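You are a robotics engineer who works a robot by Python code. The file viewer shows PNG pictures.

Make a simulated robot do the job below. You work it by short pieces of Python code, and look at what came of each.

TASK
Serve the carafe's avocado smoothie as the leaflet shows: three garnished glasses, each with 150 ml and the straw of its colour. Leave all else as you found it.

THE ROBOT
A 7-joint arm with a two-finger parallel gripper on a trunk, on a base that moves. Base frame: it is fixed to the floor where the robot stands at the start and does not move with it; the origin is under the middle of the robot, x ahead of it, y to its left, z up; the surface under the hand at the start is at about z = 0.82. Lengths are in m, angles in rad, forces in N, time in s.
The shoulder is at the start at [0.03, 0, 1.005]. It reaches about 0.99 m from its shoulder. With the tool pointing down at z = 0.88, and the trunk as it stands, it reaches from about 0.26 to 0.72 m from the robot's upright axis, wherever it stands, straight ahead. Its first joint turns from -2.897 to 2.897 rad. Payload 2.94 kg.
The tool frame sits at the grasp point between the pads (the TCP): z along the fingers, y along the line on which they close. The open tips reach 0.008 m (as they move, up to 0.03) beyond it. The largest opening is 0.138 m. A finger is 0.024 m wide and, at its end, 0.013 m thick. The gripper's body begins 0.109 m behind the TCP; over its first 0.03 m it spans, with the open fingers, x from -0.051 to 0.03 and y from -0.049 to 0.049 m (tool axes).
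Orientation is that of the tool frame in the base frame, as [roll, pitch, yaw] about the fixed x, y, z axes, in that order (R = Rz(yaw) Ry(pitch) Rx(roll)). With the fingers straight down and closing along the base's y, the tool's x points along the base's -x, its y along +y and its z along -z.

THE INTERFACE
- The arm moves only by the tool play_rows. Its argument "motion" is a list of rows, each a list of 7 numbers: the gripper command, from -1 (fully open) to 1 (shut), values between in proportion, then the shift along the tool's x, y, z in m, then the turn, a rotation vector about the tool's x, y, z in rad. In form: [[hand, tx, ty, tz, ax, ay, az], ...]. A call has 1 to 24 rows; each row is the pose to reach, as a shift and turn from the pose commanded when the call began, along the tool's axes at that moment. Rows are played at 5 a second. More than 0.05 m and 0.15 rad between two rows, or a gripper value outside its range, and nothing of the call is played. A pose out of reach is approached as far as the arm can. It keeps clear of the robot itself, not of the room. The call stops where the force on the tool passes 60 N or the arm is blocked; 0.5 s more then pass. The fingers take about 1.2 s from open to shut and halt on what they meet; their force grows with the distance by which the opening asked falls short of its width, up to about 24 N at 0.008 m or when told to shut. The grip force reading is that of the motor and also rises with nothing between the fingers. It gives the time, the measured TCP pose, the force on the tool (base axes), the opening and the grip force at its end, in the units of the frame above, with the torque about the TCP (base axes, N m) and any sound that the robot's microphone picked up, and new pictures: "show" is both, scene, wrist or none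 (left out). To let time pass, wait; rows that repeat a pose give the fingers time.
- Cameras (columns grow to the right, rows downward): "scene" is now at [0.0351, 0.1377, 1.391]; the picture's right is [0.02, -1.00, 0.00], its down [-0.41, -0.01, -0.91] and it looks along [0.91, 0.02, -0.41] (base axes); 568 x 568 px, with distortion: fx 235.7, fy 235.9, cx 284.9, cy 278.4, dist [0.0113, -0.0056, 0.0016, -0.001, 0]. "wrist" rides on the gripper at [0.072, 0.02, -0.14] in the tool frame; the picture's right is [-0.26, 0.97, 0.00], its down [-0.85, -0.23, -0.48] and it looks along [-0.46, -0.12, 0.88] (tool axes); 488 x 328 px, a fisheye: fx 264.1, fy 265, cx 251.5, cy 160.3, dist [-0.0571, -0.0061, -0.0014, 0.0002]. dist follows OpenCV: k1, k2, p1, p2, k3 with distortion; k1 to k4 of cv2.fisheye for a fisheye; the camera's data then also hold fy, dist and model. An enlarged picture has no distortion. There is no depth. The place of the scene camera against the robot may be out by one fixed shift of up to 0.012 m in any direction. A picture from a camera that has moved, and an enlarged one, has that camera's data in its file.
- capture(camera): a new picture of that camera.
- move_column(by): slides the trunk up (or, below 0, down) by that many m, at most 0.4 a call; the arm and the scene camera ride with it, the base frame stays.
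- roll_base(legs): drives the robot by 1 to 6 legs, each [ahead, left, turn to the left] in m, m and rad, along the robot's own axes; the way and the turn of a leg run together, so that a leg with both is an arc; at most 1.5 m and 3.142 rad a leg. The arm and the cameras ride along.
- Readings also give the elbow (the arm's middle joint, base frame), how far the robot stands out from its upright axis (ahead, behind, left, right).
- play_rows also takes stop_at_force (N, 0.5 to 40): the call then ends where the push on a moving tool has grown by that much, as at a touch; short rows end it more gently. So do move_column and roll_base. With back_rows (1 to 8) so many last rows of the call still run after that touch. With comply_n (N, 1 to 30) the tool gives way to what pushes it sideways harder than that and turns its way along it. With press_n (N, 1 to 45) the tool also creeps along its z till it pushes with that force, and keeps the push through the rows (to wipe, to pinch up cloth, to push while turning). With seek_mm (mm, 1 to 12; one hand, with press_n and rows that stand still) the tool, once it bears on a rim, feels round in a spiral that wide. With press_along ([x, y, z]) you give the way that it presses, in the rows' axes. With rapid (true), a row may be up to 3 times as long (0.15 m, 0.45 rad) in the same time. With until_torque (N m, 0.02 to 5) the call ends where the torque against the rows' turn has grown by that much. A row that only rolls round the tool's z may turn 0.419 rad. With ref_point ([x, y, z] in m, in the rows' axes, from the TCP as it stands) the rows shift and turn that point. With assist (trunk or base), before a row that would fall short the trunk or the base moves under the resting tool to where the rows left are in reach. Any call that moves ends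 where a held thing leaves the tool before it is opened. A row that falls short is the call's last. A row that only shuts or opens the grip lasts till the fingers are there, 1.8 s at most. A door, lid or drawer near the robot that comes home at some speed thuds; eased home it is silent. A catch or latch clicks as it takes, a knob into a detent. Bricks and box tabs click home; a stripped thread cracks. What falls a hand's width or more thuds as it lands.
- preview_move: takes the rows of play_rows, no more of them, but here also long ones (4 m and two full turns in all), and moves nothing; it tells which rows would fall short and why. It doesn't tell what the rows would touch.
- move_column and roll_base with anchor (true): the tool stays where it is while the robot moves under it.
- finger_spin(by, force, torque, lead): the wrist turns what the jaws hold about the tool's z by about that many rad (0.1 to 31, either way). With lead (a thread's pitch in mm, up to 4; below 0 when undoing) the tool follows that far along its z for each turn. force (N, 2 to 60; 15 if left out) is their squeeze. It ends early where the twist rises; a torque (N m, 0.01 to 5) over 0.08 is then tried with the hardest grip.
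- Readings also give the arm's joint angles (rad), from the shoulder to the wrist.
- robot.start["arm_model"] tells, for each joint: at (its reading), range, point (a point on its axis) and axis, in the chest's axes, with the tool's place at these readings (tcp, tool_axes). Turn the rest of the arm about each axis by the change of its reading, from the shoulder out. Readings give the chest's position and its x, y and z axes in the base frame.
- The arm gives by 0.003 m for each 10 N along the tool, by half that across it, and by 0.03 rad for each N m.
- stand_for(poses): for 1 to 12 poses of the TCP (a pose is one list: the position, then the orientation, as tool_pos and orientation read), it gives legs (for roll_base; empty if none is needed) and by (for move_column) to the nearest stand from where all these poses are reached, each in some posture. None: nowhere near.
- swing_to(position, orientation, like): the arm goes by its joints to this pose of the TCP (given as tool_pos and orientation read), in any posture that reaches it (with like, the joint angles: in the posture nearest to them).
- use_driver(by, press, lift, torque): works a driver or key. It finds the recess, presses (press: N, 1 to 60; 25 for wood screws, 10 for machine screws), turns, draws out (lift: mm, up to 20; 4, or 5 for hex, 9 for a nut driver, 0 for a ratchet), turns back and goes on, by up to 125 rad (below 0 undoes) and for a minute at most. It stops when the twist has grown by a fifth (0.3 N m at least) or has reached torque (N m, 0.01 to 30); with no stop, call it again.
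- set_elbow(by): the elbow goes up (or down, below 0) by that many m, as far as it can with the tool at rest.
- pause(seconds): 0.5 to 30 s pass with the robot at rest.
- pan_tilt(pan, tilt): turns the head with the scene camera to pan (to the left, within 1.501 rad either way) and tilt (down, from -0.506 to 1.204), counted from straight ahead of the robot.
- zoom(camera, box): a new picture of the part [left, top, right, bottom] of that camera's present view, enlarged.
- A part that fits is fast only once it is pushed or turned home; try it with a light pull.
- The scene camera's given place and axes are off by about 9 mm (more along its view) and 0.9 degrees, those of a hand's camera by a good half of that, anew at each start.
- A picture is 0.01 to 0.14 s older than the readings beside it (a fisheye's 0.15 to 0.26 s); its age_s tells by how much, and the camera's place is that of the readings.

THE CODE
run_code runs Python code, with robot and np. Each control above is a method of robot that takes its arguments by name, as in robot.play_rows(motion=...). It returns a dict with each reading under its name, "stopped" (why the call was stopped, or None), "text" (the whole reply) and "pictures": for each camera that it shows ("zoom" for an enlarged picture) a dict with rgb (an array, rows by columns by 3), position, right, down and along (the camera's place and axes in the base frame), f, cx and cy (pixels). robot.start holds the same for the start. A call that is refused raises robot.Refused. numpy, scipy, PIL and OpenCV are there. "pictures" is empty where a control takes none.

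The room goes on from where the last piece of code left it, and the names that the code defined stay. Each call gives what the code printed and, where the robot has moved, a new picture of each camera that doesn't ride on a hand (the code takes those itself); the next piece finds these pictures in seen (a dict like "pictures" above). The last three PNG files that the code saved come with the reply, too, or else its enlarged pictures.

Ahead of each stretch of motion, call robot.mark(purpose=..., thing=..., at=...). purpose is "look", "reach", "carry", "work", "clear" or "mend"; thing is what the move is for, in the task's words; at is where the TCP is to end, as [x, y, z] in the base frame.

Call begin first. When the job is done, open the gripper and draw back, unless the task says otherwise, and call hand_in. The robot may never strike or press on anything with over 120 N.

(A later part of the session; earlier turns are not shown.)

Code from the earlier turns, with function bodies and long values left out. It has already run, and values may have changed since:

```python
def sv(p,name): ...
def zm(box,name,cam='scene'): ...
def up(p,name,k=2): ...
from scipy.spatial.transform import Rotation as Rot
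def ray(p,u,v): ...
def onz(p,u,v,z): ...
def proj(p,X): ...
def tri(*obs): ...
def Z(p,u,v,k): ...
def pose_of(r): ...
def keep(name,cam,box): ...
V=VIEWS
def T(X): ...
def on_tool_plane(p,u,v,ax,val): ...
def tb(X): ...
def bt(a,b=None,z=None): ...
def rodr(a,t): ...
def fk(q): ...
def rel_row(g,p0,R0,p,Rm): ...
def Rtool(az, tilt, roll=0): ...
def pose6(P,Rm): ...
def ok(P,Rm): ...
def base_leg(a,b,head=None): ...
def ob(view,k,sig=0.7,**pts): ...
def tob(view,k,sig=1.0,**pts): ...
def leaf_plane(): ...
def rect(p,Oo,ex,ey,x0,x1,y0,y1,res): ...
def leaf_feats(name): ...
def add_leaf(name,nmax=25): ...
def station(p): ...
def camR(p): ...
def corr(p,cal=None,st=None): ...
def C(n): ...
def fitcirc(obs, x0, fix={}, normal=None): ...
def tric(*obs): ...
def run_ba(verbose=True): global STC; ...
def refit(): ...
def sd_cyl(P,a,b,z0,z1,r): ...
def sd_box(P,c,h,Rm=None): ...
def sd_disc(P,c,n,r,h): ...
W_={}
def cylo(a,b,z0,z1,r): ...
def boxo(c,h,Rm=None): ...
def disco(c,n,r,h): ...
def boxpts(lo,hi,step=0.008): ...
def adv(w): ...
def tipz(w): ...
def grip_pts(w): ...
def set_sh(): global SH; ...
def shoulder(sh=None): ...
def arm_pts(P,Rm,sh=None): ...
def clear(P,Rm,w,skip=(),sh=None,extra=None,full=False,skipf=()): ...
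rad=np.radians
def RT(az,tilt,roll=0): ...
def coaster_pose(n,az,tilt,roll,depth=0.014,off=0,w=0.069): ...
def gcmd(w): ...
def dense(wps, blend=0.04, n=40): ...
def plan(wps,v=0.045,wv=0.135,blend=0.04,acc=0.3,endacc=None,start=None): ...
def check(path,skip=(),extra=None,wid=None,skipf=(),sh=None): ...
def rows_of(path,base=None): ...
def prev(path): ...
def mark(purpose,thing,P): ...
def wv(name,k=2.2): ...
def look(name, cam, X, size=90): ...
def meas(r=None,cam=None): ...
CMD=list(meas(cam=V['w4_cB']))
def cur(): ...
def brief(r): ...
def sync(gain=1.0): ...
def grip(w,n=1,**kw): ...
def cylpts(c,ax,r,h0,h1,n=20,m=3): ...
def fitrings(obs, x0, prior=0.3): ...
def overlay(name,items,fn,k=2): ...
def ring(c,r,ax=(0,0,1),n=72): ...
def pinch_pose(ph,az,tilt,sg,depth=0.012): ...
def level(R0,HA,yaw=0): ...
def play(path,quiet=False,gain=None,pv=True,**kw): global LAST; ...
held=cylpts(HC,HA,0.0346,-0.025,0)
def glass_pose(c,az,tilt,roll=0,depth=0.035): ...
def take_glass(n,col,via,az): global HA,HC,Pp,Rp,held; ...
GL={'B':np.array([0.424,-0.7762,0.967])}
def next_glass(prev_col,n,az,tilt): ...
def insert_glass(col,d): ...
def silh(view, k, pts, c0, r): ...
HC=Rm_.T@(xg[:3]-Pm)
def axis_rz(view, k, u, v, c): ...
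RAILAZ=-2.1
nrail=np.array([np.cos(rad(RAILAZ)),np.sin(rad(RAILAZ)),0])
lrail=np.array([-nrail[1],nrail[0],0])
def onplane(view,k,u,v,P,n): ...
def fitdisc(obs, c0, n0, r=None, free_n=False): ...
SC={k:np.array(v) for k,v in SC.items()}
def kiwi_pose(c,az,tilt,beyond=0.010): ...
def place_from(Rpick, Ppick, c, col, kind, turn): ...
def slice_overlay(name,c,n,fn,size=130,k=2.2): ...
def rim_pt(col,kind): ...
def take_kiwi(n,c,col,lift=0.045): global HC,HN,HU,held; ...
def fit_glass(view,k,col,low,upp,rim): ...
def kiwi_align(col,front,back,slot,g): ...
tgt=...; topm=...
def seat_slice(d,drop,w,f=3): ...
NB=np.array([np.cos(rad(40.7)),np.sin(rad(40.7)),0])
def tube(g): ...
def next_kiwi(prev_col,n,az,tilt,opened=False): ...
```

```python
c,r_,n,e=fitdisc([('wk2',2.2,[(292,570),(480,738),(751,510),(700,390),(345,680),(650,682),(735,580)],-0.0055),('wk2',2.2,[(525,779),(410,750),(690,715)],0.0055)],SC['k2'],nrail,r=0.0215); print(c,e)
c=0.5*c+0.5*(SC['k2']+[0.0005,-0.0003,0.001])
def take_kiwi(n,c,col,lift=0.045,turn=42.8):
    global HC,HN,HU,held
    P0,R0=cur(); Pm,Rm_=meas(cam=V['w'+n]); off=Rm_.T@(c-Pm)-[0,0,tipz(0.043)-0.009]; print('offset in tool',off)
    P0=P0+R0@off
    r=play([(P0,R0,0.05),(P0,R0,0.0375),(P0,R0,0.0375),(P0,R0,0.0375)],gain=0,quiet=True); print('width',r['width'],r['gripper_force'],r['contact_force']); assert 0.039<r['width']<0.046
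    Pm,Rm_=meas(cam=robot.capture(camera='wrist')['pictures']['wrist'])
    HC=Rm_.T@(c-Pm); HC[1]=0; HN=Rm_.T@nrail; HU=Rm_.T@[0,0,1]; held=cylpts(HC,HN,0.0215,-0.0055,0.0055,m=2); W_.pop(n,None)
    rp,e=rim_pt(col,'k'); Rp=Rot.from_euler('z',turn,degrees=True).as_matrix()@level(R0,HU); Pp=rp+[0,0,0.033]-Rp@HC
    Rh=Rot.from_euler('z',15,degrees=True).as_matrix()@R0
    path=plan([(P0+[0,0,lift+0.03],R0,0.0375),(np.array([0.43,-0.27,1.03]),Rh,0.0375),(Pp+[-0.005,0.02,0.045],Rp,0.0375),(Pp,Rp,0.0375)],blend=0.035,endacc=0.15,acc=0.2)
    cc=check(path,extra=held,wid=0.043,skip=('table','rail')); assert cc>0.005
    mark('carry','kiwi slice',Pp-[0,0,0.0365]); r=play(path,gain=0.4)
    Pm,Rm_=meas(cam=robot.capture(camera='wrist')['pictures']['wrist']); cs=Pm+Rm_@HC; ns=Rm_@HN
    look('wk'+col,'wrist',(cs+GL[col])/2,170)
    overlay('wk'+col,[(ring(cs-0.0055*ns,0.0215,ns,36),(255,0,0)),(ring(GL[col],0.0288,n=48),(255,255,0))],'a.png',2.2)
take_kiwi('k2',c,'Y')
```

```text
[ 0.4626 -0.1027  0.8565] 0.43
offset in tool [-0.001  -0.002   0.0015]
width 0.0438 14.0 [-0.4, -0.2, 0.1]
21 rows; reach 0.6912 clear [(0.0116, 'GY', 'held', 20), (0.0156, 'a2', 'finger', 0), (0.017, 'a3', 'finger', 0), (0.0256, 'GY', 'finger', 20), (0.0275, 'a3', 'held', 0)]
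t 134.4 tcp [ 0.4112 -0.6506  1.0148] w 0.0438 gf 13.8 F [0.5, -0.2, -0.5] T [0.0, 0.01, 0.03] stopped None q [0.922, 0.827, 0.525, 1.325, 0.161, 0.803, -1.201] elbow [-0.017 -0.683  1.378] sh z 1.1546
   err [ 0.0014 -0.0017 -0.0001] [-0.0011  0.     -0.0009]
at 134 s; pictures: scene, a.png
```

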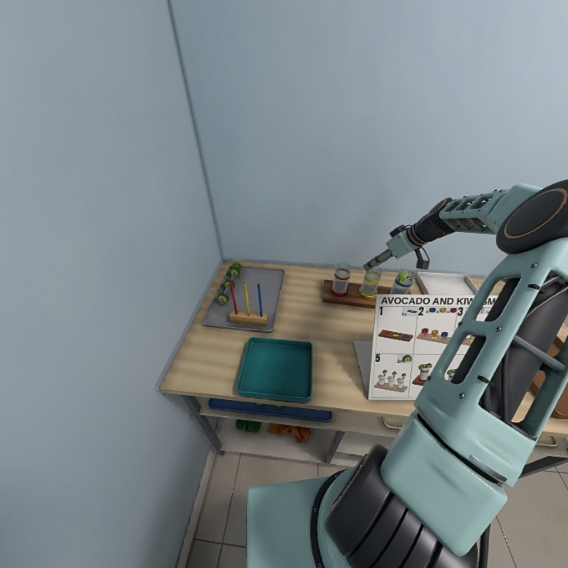

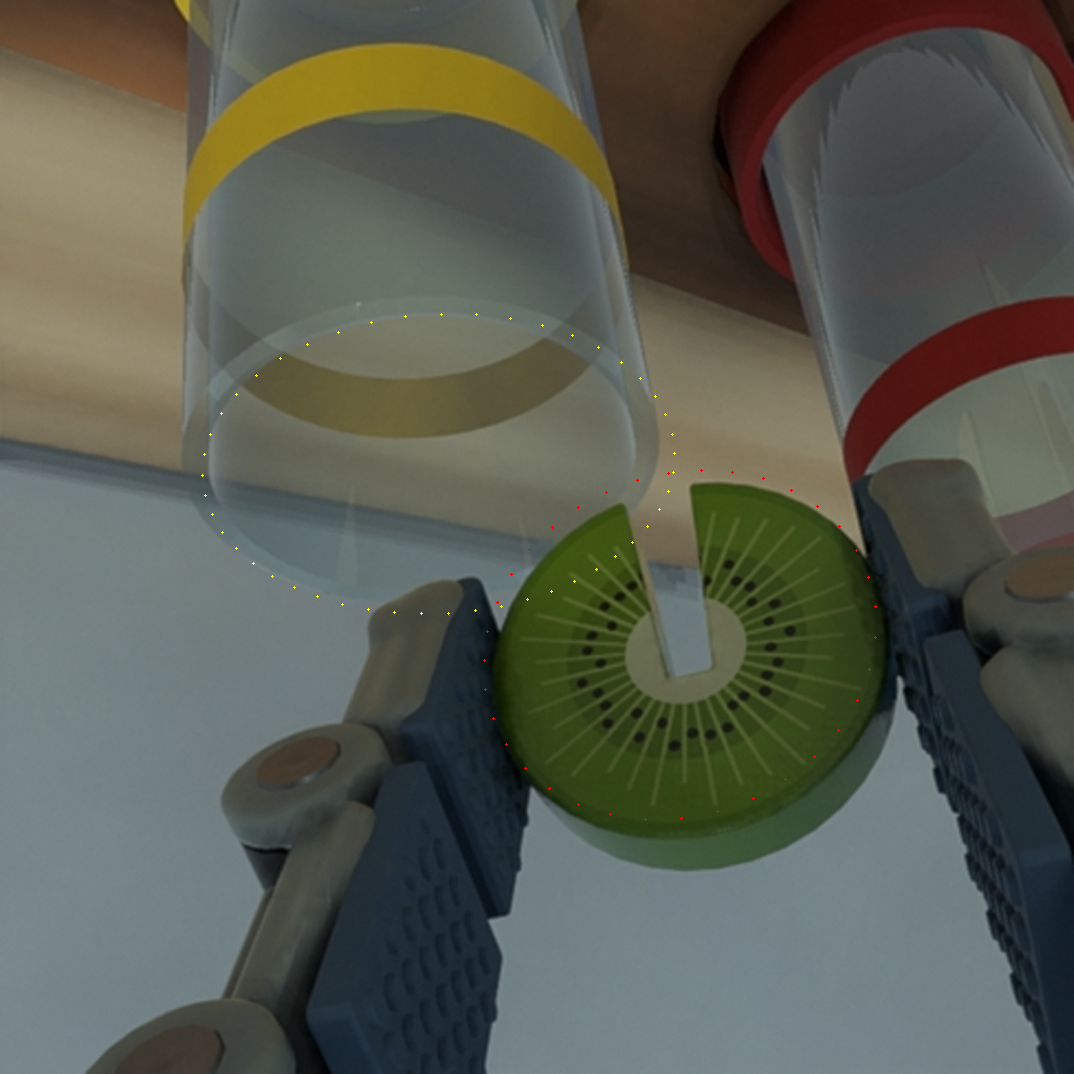

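```python
g=fit_glass('wkY',2.2,'Y',[(400,43),(270,80),(530,80),(195,160),(607,165),(400,379),(290,352),(520,350)],[(400,109),(280,142),(520,142),(400,438),(280,410),(520,410)],[(181,455),(430,296),(659,435),(260,335),(600,335),(330,592)])
c,n,topm,upv,tgt=kiwi_align('Y',[(495,690),(665,838),(888,630),(740,484),(560,548),(545,790),(820,768),(845,535)],[(685,870),(590,845),(830,810)],[(666,680),(714,670),(625,504),(691,487)],g)
r=seat_slice((tgt-topm)*0.9,topm[2]-g[2],0.0375)
up(look('wkY2','wrist',tgt,150),'a.png',1.8)
```

```text
glass [ 0.4332 -0.6668  0.9655] 1.83 model [ 0.4342 -0.664   0.967 ]
slice [ 0.4183 -0.6432  1.001 ] [0.7361 0.6768 0.0061] 0.9 expected [ 0.4176 -0.6447  1.    ] [ 0.7601  0.6498 -0.0004]
slot top [ 0.4182 -0.6431  1.0046] mouth [ 0.4182 -0.6429  0.9802] up [-0.0011 -0.0078  1.    ] mouth width 0.007914718620211265
target [ 0.4153 -0.646   0.9655] radial err top/mouth 0.00034600015239510376 0.00047157504133023373 normal az 42.5948217302408
t 136.8 tcp [ 0.409  -0.6528  0.9779] w 0.0438 gf 13.6 F [-0.1, -0.6, 0.9] T [-0.03, 0.0, 0.01] stopped stopped in row 9: the force on the tool changed by as much as was asked; the commanded pose now lies on the row's line, as far along as the tool got q [0.93, 0.876, 0.524, 1.353, 0.157, 0.737, -1.234] elbow [-0.01  -0.693  1.363] sh z 1.1546
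  | stopped in row 9: the force on the tool changed by as much as was asked; the commanded pose now lies on the row's line, as far along as the tool got
   err [ 0.0012 -0.0007  0.016 ] [-0.0023  0.0012 -0.0025]
went down 0.03697122756525151 expected 0.03912743684287767
at 137 s; pictures: scene, a.png
```

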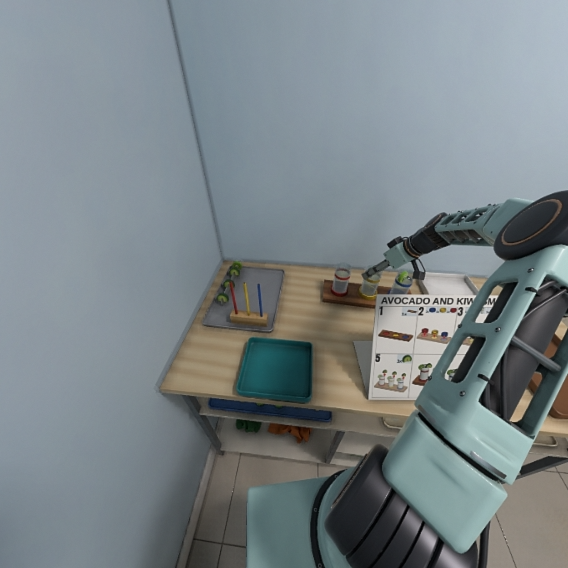

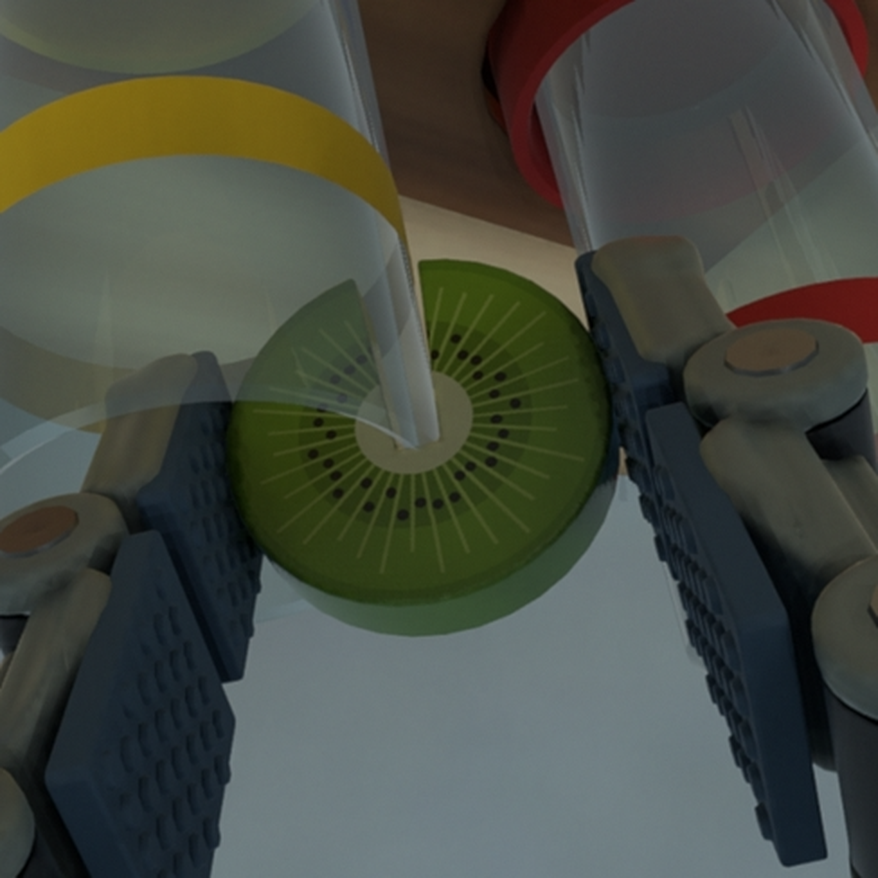

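```python
GL['Y']=np.array([0.4335,-0.6655,0.967]); W_['GY']=tube(GL['Y'].copy())
for az,tl in [(10,42),(10,43),(12,42),(12,43),(15,42)]:
    P,Rm=kiwi_pose(SC['k3'],az,tl,beyond=0.009); print(az,tl,clear(P,Rm,0.056,skip=('k3','table'),full=True))
next_kiwi('Y','k3',12,42.5)
```

```text
10 42 ([(0.0119, 'a3', 'finger'), (0.0229, 'rail', 'finger'), (0.0319, 'sR', 'arm'), (0.034, 'a1', 'body'), (0.0388, 'sY', 'arm'), (0.0424, 'wallL', 'finger')], 0.7052)
10 43 ([(0.0115, 'a3', 'finger'), (0.0228, 'rail', 'finger'), (0.0299, 'sR', 'arm'), (0.0312, 'a1', 'body'), (0.0384, 'sY', 'arm'), (0.0424, 'wallL', 'finger')], 0.7022)
12 42 ([(0.012, 'a3', 'finger'), (0.0223, 'rail', 'finger'), (0.0341, 'sR', 'arm'), (0.0352, 'a1', 'body'), (0.0396, 'sY', 'arm'), (0.0432, 'wallL', 'finger')], 0.7029)
12 43 ([(0.0116, 'a3', 'finger'), (0.0222, 'rail', 'finger'), (0.0313, 'sR', 'arm'), (0.0324, 'a1', 'body'), (0.0382, 'sY', 'arm'), (0.0432, 'wallL', 'finger')], 0.6998)
15 42 ([(0.0122, 'a3', 'finger'), (0.0215, 'rail', 'finger'), (0.0368, 'sR', 'arm'), (0.0373, 'a1', 'body'), (0.0398, 'sY', 'arm'), (0.0442, 'wallL', 'finger')], 0.6998)
23 rows; reach 0.702 clear [(0.0031, 'k3', 'finger', 20), (0.0055, 'KY', 'finger', 0), (0.0057, 'GY', 'finger', 0), (0.0118, 'a3', 'finger', 22), (0.0221, 'rail', 'finger', 20)]
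0.0538
t 142.5 tcp [ 0.5255 -0.1037  0.87  ] w 0.0558 gf 0.1 F [0.1, 0.3, -0.9] T [0.03, -0.03, 0.01] stopped None q [-0.508, 1.452, -0.585, 0.579, 0.382, 0.487, 0.67] elbow [ 0.038 -0.291  1.166] sh z 1.1546
   err [-0.0047  0.0035  0.0013] [0.0012 0.0004 0.0043]
at 143 s; pictures: scene, a.png, b.png
```

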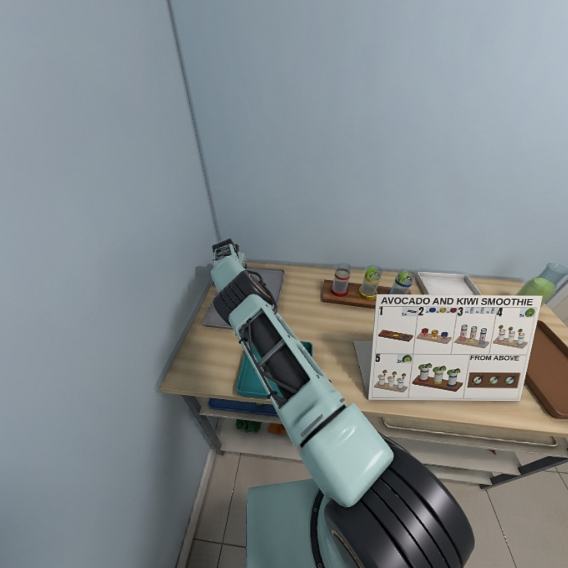

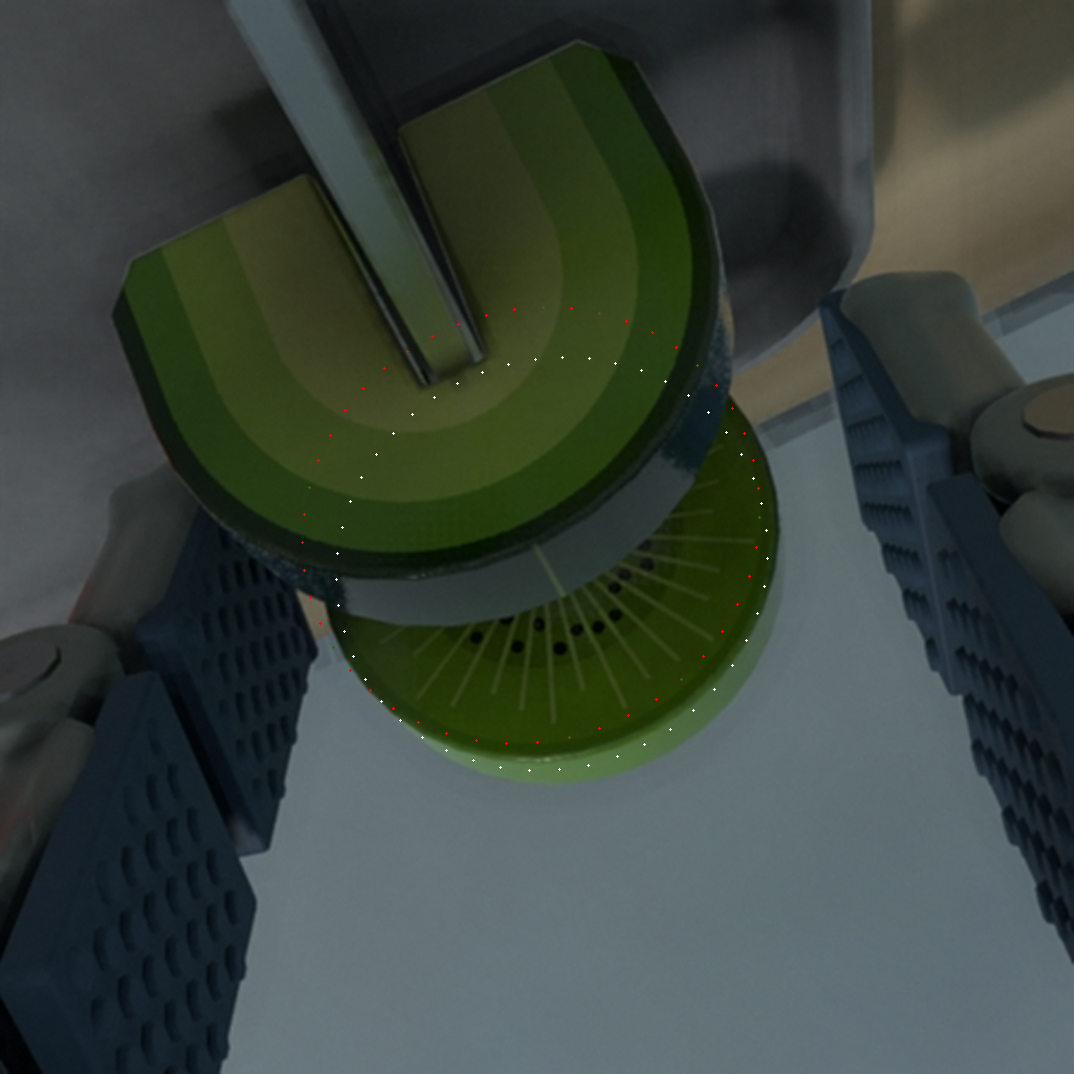

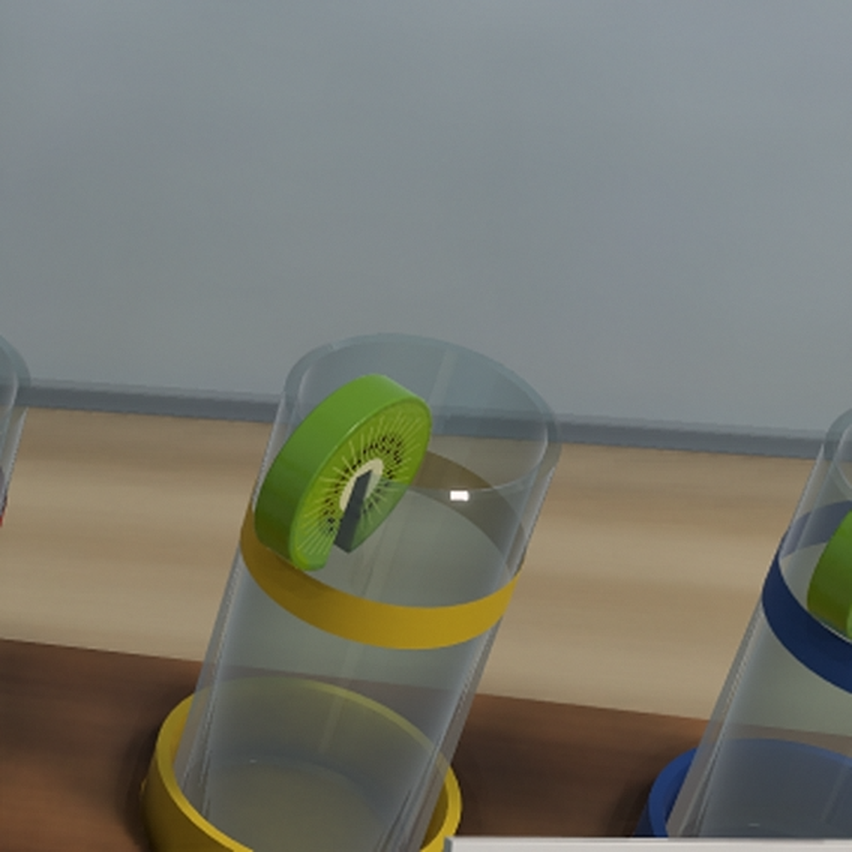

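```python
def sync(gain=1.0,rg=None):
    rg=min(gain,0.25) if rg is None else rg
    P,Rm=meas(cam=robot.capture(camera='wrist')['pictures']['wrist'])
    CMD[0]=CMD[0]+gain*(P-CMD[0]); CMD[1]=Rot.from_rotvec(rg*Rot.from_matrix(Rm@CMD[1].T).as_rotvec()).as_matrix()@CMD[1]
c,r_,n,e=fitdisc([('wk3',2.2,[(332,620),(535,759),(778,520),(730,397),(400,712),(700,685)],-0.0055),('wk3',2.2,[(555,783),(690,735),(778,600)],0.0055)],SC['k3'],nrail,r=0.0215); print(c,e)
ca=SC['a3']-0.0055*nrail
print('a3 face',[np.round([(onplane('wk3',2.2,u,v,ca,nrail)-ca)@lrail,onplane('wk3',2.2,u,v,ca,nrail)[2]],4) for u,v in [(427,388),(487,360),(400,130),(308,175),(536,545),(112,315),(637,62)]])
c=np.array([0.5*c[0]+0.5*SC['k3'][0],c[1],0.5*c[2]+0.5*0.8572]); print(c)
take_kiwi('k3',c,'R')
```

```text
[ 0.5429 -0.104   0.8573] 0.47
a3 face [array([-0.0009,  0.8617]), array([0.0037, 0.8617]), array([0.0052, 0.8411]), array([-0.0024,  0.8411]), array([0.0013, 0.876 ]), array([-0.02  ,  0.8447]), array([0.0229, 0.8449])]
[ 0.5422 -0.104   0.8572]
offset in tool [-0.0039 -0.0021  0.0023]
width 0.0437 14.4 [-0.2, -0.7, 2.5]
19 rows; reach 0.7043 clear [(0.0119, 'GR', 'held', 18), (0.0119, 'a3', 'finger', 0), (0.0211, 'GR', 'finger', 18), (0.0316, 'a3', 'held', 0), (0.0376, 'sR', 'arm', 0)]
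t 147.8 tcp [ 0.4149 -0.5434  1.0119] w 0.0437 gf 13.6 F [0.7, 0.8, -0.8] T [-0.03, -0.01, -0.02] stopped None q [0.946, 0.901, 0.7, 1.396, 0.258, 0.759, -1.127] elbow [-0.011 -0.696  1.355] sh z 1.154
   err [-0.001  -0.0016 -0.0015] [-0.0033 -0.001   0.0014]
at 148 s; pictures: scene, a.png
```

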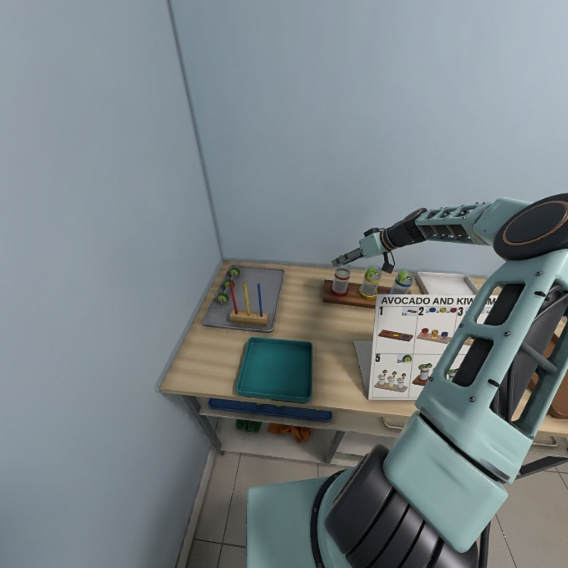

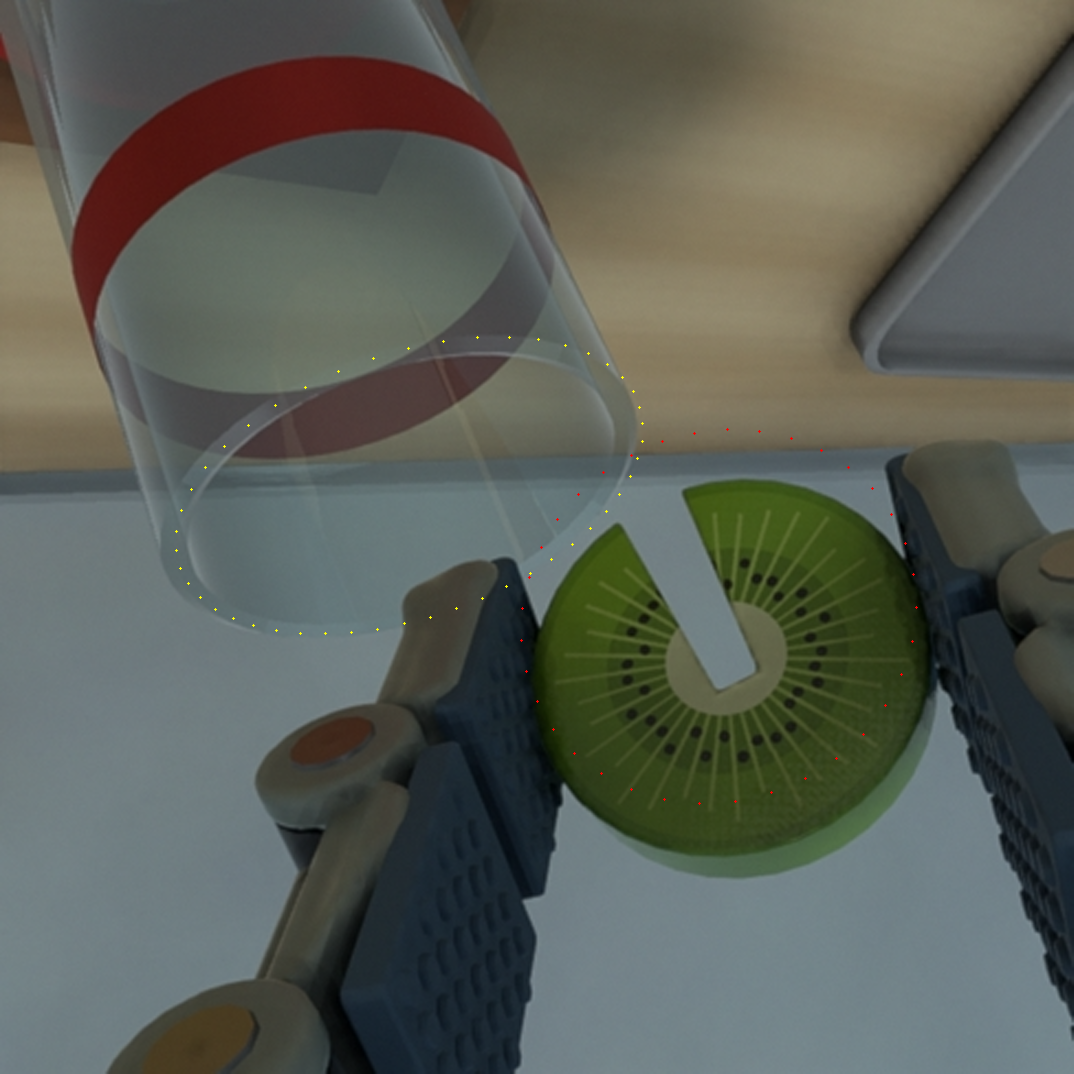

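```python
g=fit_glass('wkR',2.2,'R',[(340,56),(200,93),(460,88),(90,190),(505,130),(240,394),(160,380),(440,335)],[(375,129),(230,170),(480,152),(120,255),(270,459),(400,428),(520,345)],[(161,555),(480,336),(637,425),(320,636),(200,607)])
c,n,topm,upv,tgt=kiwi_align('R',[(533,680),(720,856),(930,660),(750,479),(570,575),(590,805),(870,795),(880,530)],[(735,878),(640,855),(880,822)],[(718,692),(759,672),(620,523),(682,492)],g)
Pm,Rm_=meas(cam=V['wkR']); HC=Rm_.T@(c-Pm); print(HC)
P0,R0=cur(); d=(tgt-topm); print(clear(P0+d,R0,0.054,skip=('table',)))
```

```text
glass [ 0.4385 -0.5552  0.9682] 1.61 model [ 0.4408 -0.5525  0.967 ]
slice [ 0.4242 -0.5331  1.0049] [0.7592 0.65   0.035 ] 0.45 expected [ 0.4226 -0.5332  0.9992] [ 0.7575  0.6529 -0.0012]
slot top [ 0.4241 -0.5331  1.0079] mouth [ 0.4252 -0.5331  0.984 ] up [-0.0433 -0.0032  0.9991] mouth width 0.007808522820588216
target [ 0.4206 -0.5345  0.9682] radial err top/mouth -0.0012783173161447677 -0.00189386412129443 normal az 40.56884715287571
[-0.0047  0.0003  0.0145]
([(-0.0012, 'GR', 'finger'), (0.0224, 'KY', 'finger'), (0.0338, 'GY', 'finger')], 0.5831)
at 148 s; pictures: none, as the robot has not moved
```

```python
e=rim_pt('R','k')[1]
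best=None
for sg in (1,-1):
    dR=Rot.from_rotvec(e*sg*rad(6)).as_matrix()
    if best is None or (dR@R0)[2,2]<(best@R0)[2,2]: best=dR
dR=best; R1=dR@R0; Pend=tgt+dR@(P0-topm); print(clear(Pend,R1,0.054,skip=('table',)),'slice normal',dR@n)
drop=topm[2]-tgt[2]
r=play([(P0*(1-t)+t*(Pend+[0,0,drop-0.008]),Rot.from_rotvec(Rot.from_matrix(dR).as_rotvec()*t).as_matrix()@R0,0.0375) for t in (0.3,0.7,1.0)]+[(Pend+[0,0,drop-0.008-0.005*i],R1,0.0375) for i in range(1,9)],gain=0,stop_at_force=3)
print('short of the end by',meas()[0]-Pend)
up(look('wkR2','wrist',tgt,150),'a.png',1.8); up(look('skR2','scene',tgt,48),'b.png',1.6)
```

```text
([(-0.0013, 'GR', 'finger'), (0.028, 'KY', 'finger'), (0.037, 'GY', 'finger')], 0.5959) slice normal [ 0.7578  0.6488 -0.0697]
t 150.5 tcp [ 0.4136 -0.5438  0.9752] w 0.0437 gf 13.6 F [0.8, 0.0, 1.6] T [0.05, 0.0, 0.05] stopped stopped in row 11: the force on the tool changed by as much as was asked; the commanded pose now lies on the row's line, as far along as the tool got q [0.86, 0.932, 0.616, 1.353, 0.199, 0.777, -1.058] elbow [ 0.008 -0.68   1.349] sh z 1.1539
  | stopped in row 11: the force on the tool changed by as much as was asked; the commanded pose now lies on the row's line, as far along as the tool got
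   err [ 0.0007 -0.0006  0.0089] [ 0.0049 -0.0019  0.0042]
short of the end by [ 0.0007 -0.0006  0.0006]
at 151 s; pictures: scene, a.png, b.png
```

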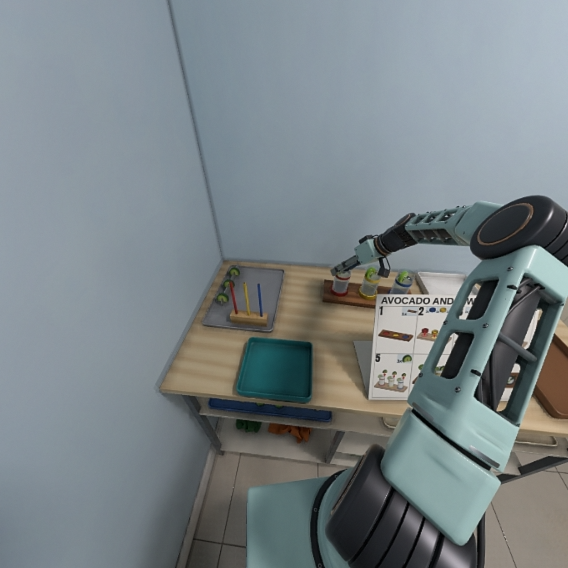

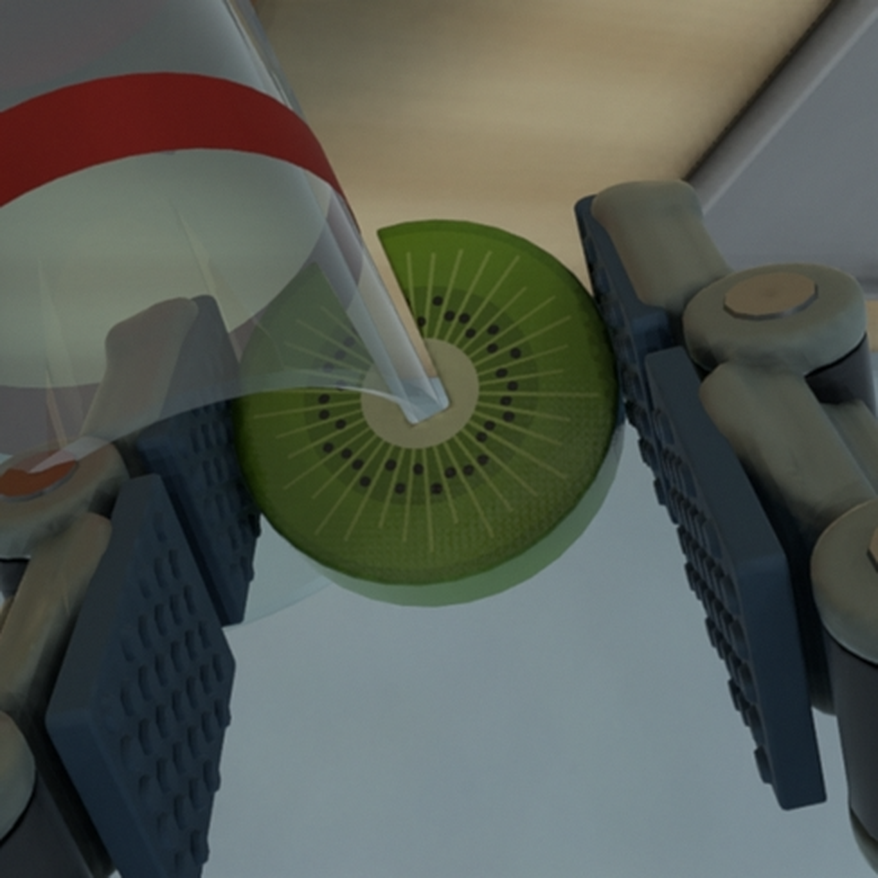

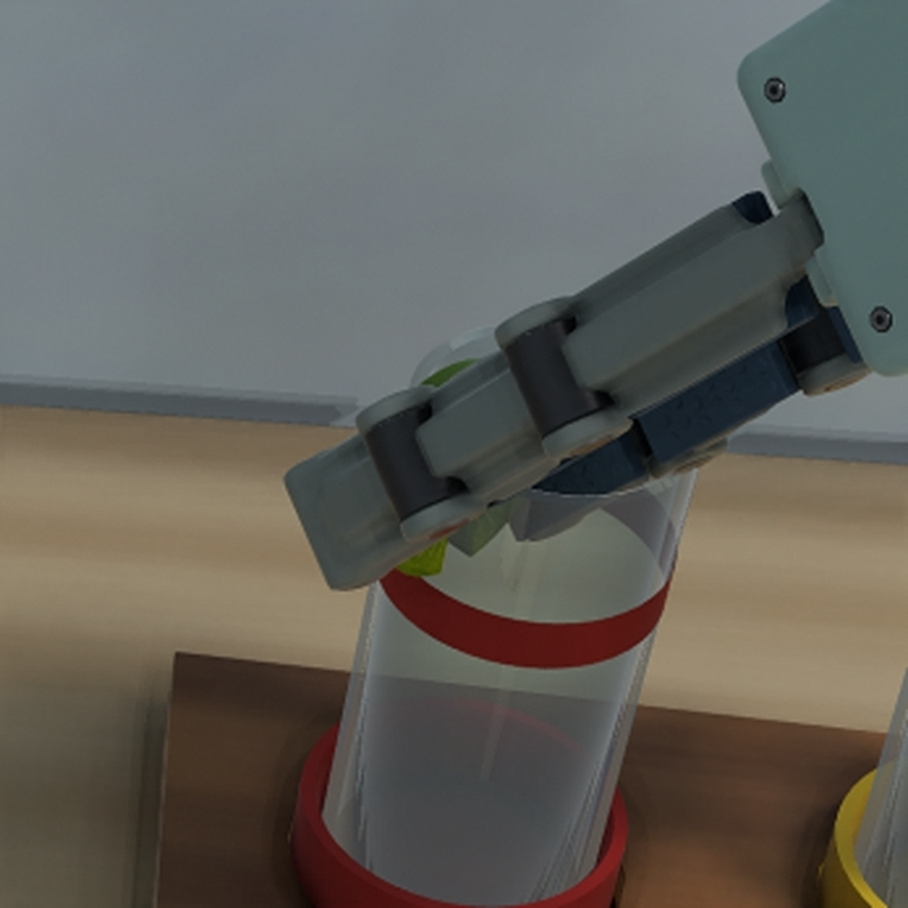

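```python
P0,R0=cur(); y=R0[:,1]; u=np.array([0,0,1.])-y*y[2]; u/=np.linalg.norm(u); print(y,u)
mark('clear','kiwi slice',P0+u*0.05)
out=np.sign(y@e)*y
r=play([(P0+u*0.0005,R0,0.051),(P0+u*0.0015+out*0.0007,R0,0.051),(P0+u*0.003+out*0.0007,R0,0.051)],gain=0)
up(look('wkR3','wrist',tgt,150),'a.png',1.6)
W_['KR']=disco(rim_pt('R','k')[0]-[0,0,0.0035],NB,0.0215,0.0055)
# plan the avocado grasps: pinched across the thickness, tool leaning along the slice's plane
ATOP=0.8755
def avo_pose(c,t,p,depth=0.0135):
    R_=RT(RAILAZ+90,t)                       # closing along the rail
    Rm=Rot.from_rotvec(-lrail*rad(p)).as_matrix()@R_
    return c,Rm
for n,opts in [('a1',[(10,0),(15,0),(20,0)]),('a2',[(25,5),(30,3),(35,2),(35,5),(40,0),(20,8)]),('a3',[(20,24),(25,22),(30,20),(35,19),(40,17),(45,16)])]:
    for t,p in opts:
        c,Rm=avo_pose(SC[n],t,p); tip=np.r_[c[:2],0.8665]; P=tip-Rm[:,2]*tipz(0.011)
        print(n,t,p,Rm[:,2].round(2),clear(P,Rm,0.022,skip=(n,'table')+(('a1','a2') if n=='a3' else ('a1',) if n=='a2' else ())))
```

```text
[-0.6214  0.7521  0.2196] [ 0.1399 -0.1693  0.9756]
t 151.7 tcp [ 0.4137 -0.5425  0.9797] w 0.0503 gf 0.0 F [-0.7, -0.2, 0.3] T [0.04, 0.01, -0.01] stopped None q [0.86, 0.925, 0.616, 1.353, 0.201, 0.784, -1.056] elbow [ 0.009 -0.679  1.347] sh z 1.154
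   err [0.0002 0.0009 0.0014] [ 0.0053 -0.0024  0.0037]
a1 10 0 [ 0.01  0.17 -0.98] ([(0.0068, 'rail', 'finger'), (0.0341, 'sR', 'body'), (0.0364, 'sY', 'body')], 0.6895)
a1 15 0 [ 0.01  0.26 -0.97] ([(0.0064, 'rail', 'finger'), (0.0271, 'sR', 'body'), (0.0364, 'sY', 'body')], 0.6758)
a1 20 0 [ 0.01  0.34 -0.94] ([(0.0059, 'rail', 'finger'), (0.0255, 'sR', 'body'), (0.0357, 'sR', 'finger')], 0.6632)
a2 25 5 [ 0.09  0.42 -0.9 ] ([(0.0043, 'rail', 'finger'), (0.0489, 'a3', 'finger'), (0.0748, 'wallL', 'finger')], 0.7004)
a2 30 3 [ 0.06  0.5  -0.86] ([(0.0043, 'rail', 'finger'), (0.0472, 'a3', 'finger'), (0.0752, 'wallL', 'finger')], 0.7002)
a2 35 2 [ 0.05  0.57 -0.82] ([(0.004, 'rail', 'finger'), (0.0463, 'a3', 'finger'), (0.0757, 'wallL', 'finger')], 0.6969)
a2 35 5 [ 0.09  0.57 -0.82] ([(0.0033, 'rail', 'finger'), (0.0478, 'a3', 'finger'), (0.0757, 'wallL', 'finger')], 0.6852)
a2 40 0 [ 0.02  0.64 -0.77] ([(0.0041, 'rail', 'finger'), (0.0448, 'a3', 'finger'), (0.0762, 'wallL', 'finger')], 0.6985)
a2 20 8 [ 0.14  0.34 -0.93] ([(0.0035, 'rail', 'finger'), (0.0488, 'a3', 'finger'), (0.0745, 'wallL', 'finger')], 0.6975)
a3 20 24 [ 0.39  0.33 -0.86] ([(-0.0012, 'rail', 'finger'), (0.0774, 'wallL', 'finger'), (0.0852, 'sB', 'arm')], 0.702)
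a3 25 22 [ 0.35  0.41 -0.84] ([(-0.0011, 'rail', 'finger'), (0.0776, 'wallL', 'finger'), (0.0815, 'sB', 'arm')], 0.7027)
a3 30 20 [ 0.31  0.49 -0.81] ([(-0.0011, 'rail', 'finger'), (0.0771, 'sB', 'arm'), (0.078, 'wallL', 'finger')], 0.7051)
a3 35 19 [ 0.29  0.56 -0.77] ([(-0.0008, 'rail', 'finger'), (0.0747, 'sB', 'arm'), (0.0785, 'wallL', 'finger')], 0.7055)
a3 40 17 [ 0.25  0.63 -0.73] ([(0.0, 'rail', 'finger'), (0.0689, 'sB', 'arm'), (0.079, 'wallL', 'finger')], 0.7111)
a3 45 16 [ 0.22  0.7  -0.68] ([(0.0005, 'rail', 'finger'), (0.0649, 'sB', 'arm'), (0.0796, 'wallL', 'finger')], 0.7147)
at 152 s; pictures: scene, a.png
```

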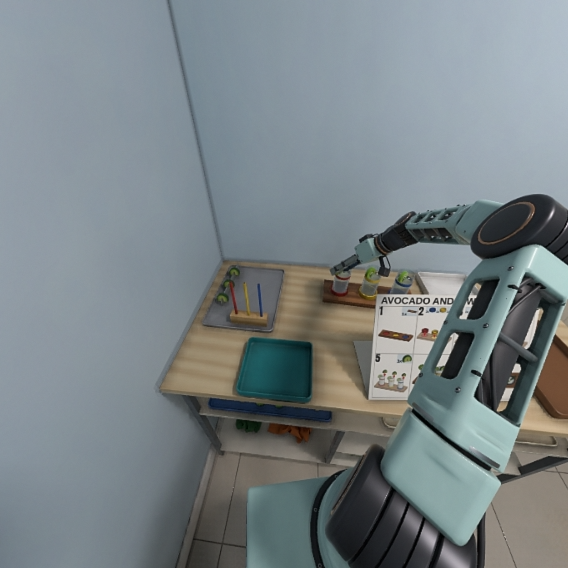

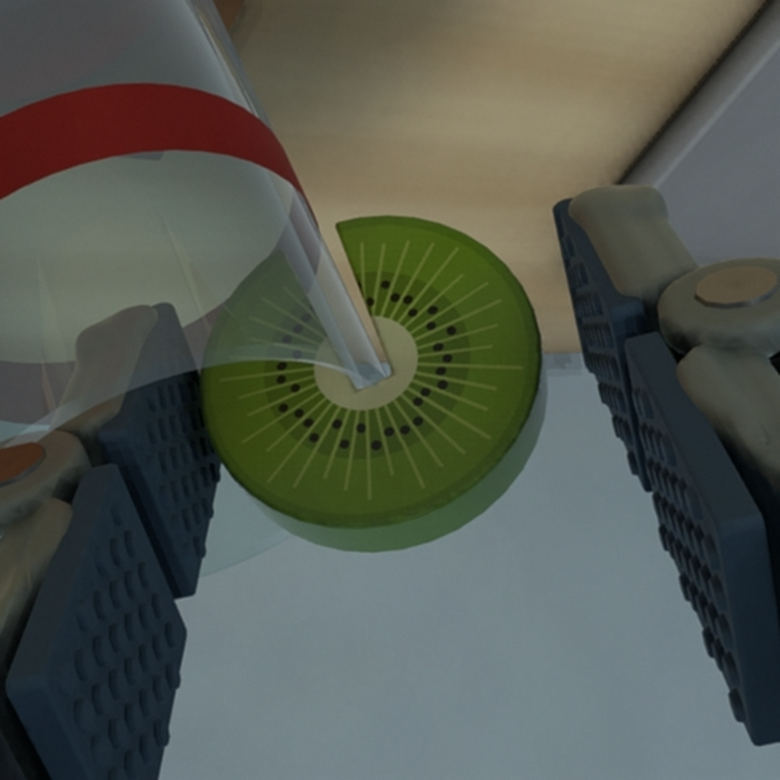

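```python
def avo_pose(c,t,p=0,yaw=0,h=None):
    Rm=Rot.from_rotvec(-lrail*rad(p)).as_matrix()@RT(RAILAZ+90-yaw,t)
    h=(0.002+0.012*np.sin(rad(t))) if h is None else h
    return np.r_[c[:2],0.8603+h]-Rm[:,2]*tipz(0.011),Rm
P0,R0=cur(); Pg,Rg=avo_pose(SC['a1'],18); pre=Pg+[0,0,0.025]
path=plan([(P0+u*0.03,R0,0.051),(P0+u*0.03+[0,0,0.055],R0,0.051),(np.array([0.40,-0.27,1.05]),RT(80,25),0.03),(pre+[0.01,0,0.11],Rg,0.022),(pre,Rg,0.022)],blend=0.03,endacc=0.14,acc=0.15)
c=check(path[1:],skip=('table','board')); check(path[:4],skip=('table','board')); assert c>-0.0005
mark('reach','avocado slice',Pg); r=play(path,gain=0.8)
def avo_pts(c,n,up_=np.array([0,0,1.])):
    # outline of both faces; c is the middle of the slot's top
    l=np.cross(up_,n); pr=[(0.0215*np.cos(t),-0.0068+0.0215*np.sin(t)) for t in np.linspace(0,np.pi,17)]+[(s*0.0215,-0.0168) for s in(1,-1)]+[(s*0.0187,-0.0206) for s in(1,-1)]+[(s*0.0026,0) for s in(1,-1)]+[(s*0.004,-0.0206) for s in(1,-1)]
    return [np.array([c+n*h+l*x+up_*z for x,z in pr]) for h in(-0.0055,0.0055)]
def avo_overlay(name,c,n,fn,size=130,up_=np.array([0,0,1.]),cam='wrist',extra=[],k=2.2,at=None):
    look(name,cam,c if at is None else at,size); F,B=avo_pts(c,n,up_); overlay(name,[(F,(255,0,0)),(B,(255,255,255))]+extra,fn,k)
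AT={n:np.r_[SC[n][:2],0.8603] for n in('a1','a2','a3')}; AT['a1'][1]=-0.0988
avo_overlay('wa1',AT['a1'],nrail,'a.png',110); up(look('s_R','scene',GL['R']+[0,-0.05,0],70),'b.png',1.6)
```

```text
20 rows; reach 0.6833 clear [(0.004, 'KR', 'finger', 0), (0.0044, 'GR', 'finger', 0), (0.0134, 'a1', 'finger', 19), (0.0269, 'sR', 'body', 19), (0.0291, 'rail', 'finger', 19)]
4 rows; reach 0.6091 clear [(0.0006, 'GR', 'finger', 0), (0.0036, 'KR', 'finger', 0), (0.0334, 'KY', 'finger', 0)]
t 156.3 tcp [ 0.3423 -0.1053  0.9151] w 0.0227 gf 0.0 F [0.0, 0.9, 1.0] T [-0.01, 0.0, -0.02] stopped None q [-0.084, 1.138, 0.508, 0.918, -0.222, 0.984, -0.948] elbow [ 0.074 -0.398  1.275] sh z 1.154
   err [-0.0009  0.0001  0.0003] [ 0.0003 -0.0006  0.002 ]
at 156 s; pictures: scene, a.png, b.png
```

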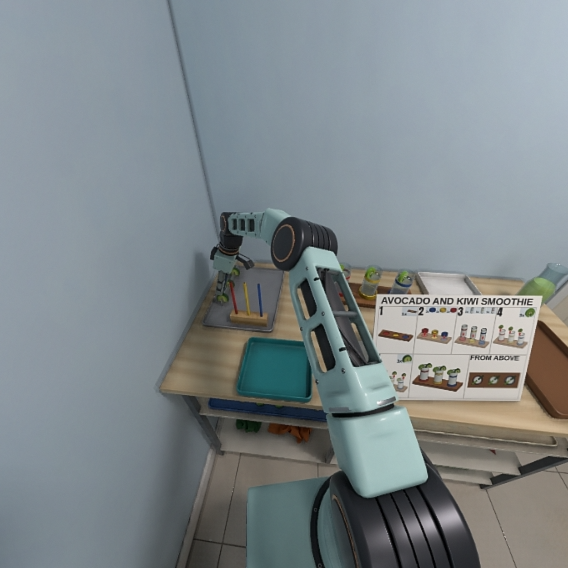

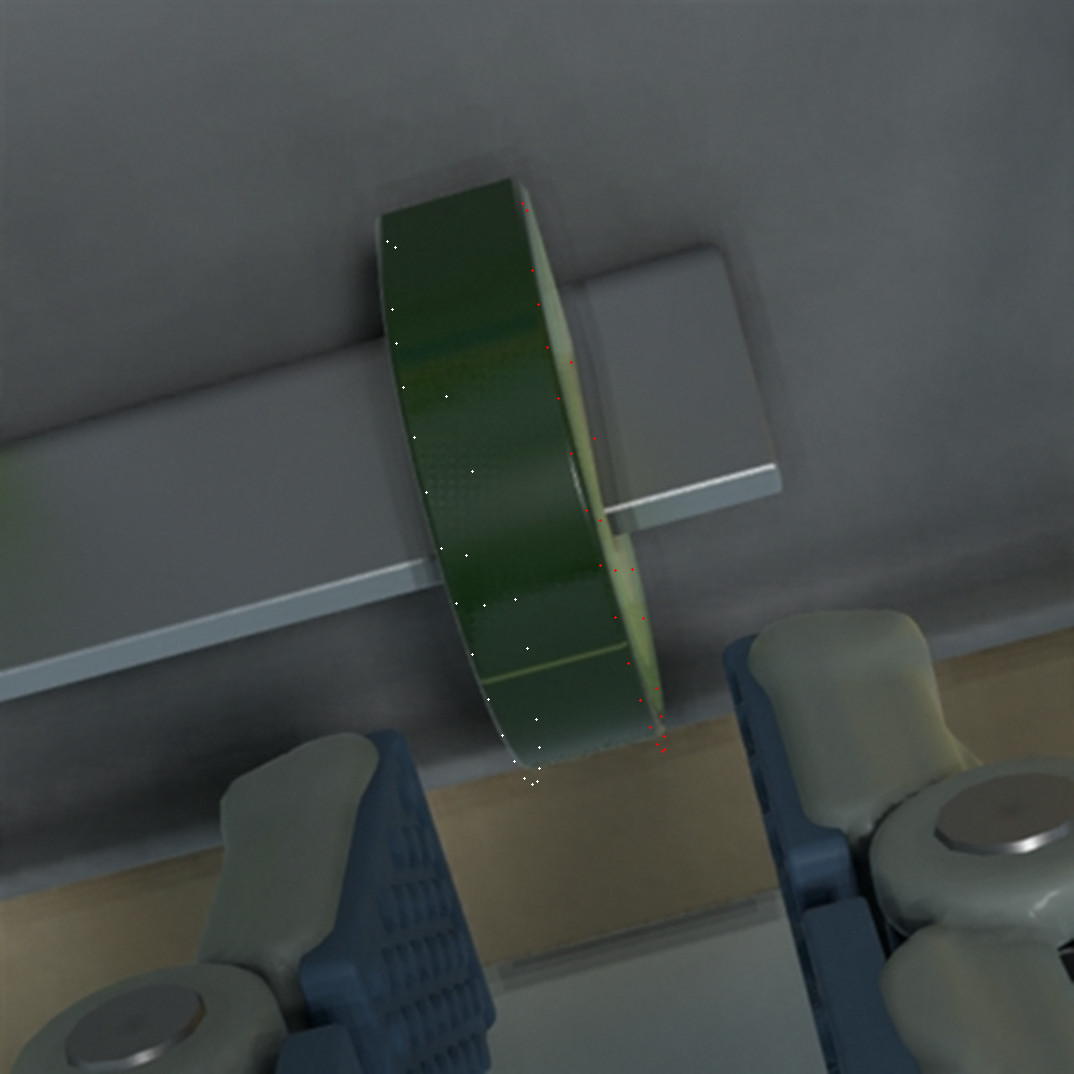

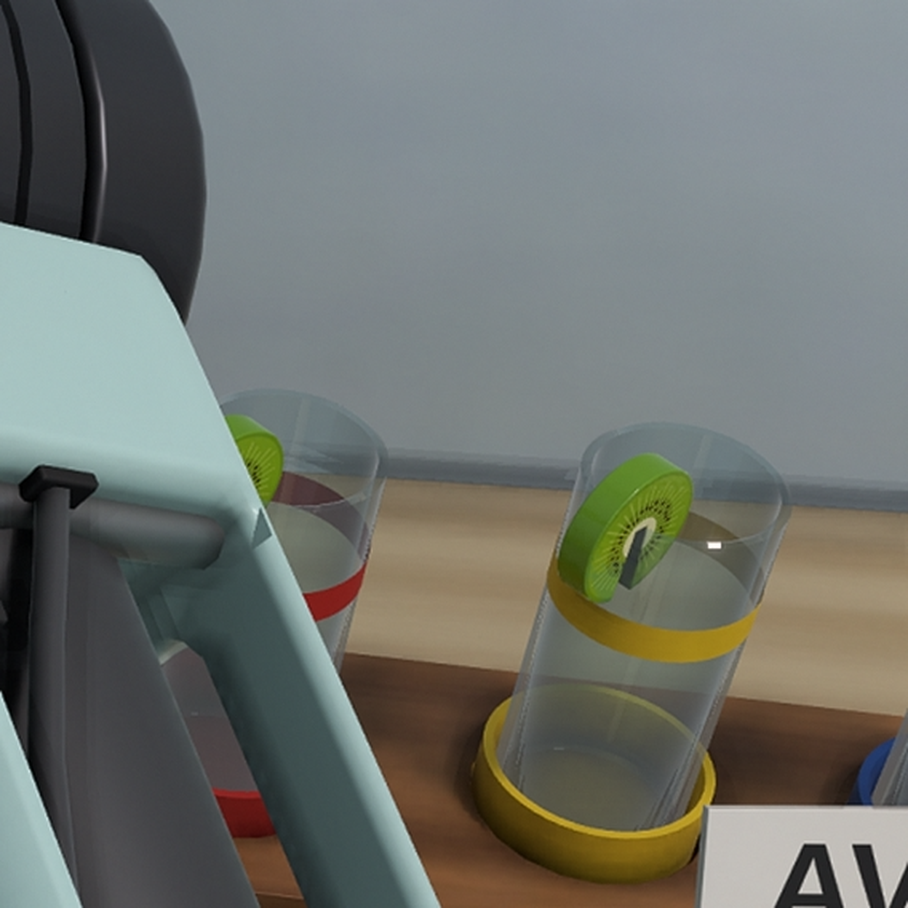

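```python
print(tric(('wa1',2.2,627,644),('wk1',2.2,397,314),('s_sl',2,361,914)),tric(('wa1',2.2,484,682),('wk1',2.2,440,432),('s_sl',2,381,868)))
print('rail top',tric(('wa1',2.2,777,478),('wk1',2.2,322,24),('s_sl',2,347,1045)))
r=play(plan([(Pg+[0,-0.0005,0],Rg,0.022)],v=0.012,acc=0.5),gain=0.3)
avo_overlay('wa1b',AT['a1'],nrail,'a.png',110); avo_overlay('sa1b',AT['a1'],nrail,'b.png',45,cam='scene',k=1.8)
```

```text
(array([ 0.3379, -0.0987,  0.8737]), [0.0005, 0.0007, 0.0007]) (array([ 0.349 , -0.0989,  0.8737]), [0.0006, 0.001, 0.0012])
rail top (array([ 0.3238, -0.0982,  0.8583]), [0.0004, 0.001, 0.0011])
t 157.5 tcp [ 0.3431 -0.1062  0.8906] w 0.0227 gf 0.1 F [-0.8, 0.0, 0.2] T [-0.02, 0.01, -0.04] stopped None q [-0.086, 1.176, 0.501, 0.916, -0.227, 0.951, -0.956] elbow [ 0.078 -0.396  1.263] sh z 1.154
   err [-0.0002 -0.0003  0.0009] [-0.0003 -0.0001  0.0018]
at 157 s; pictures: scene, a.png, b.png
```

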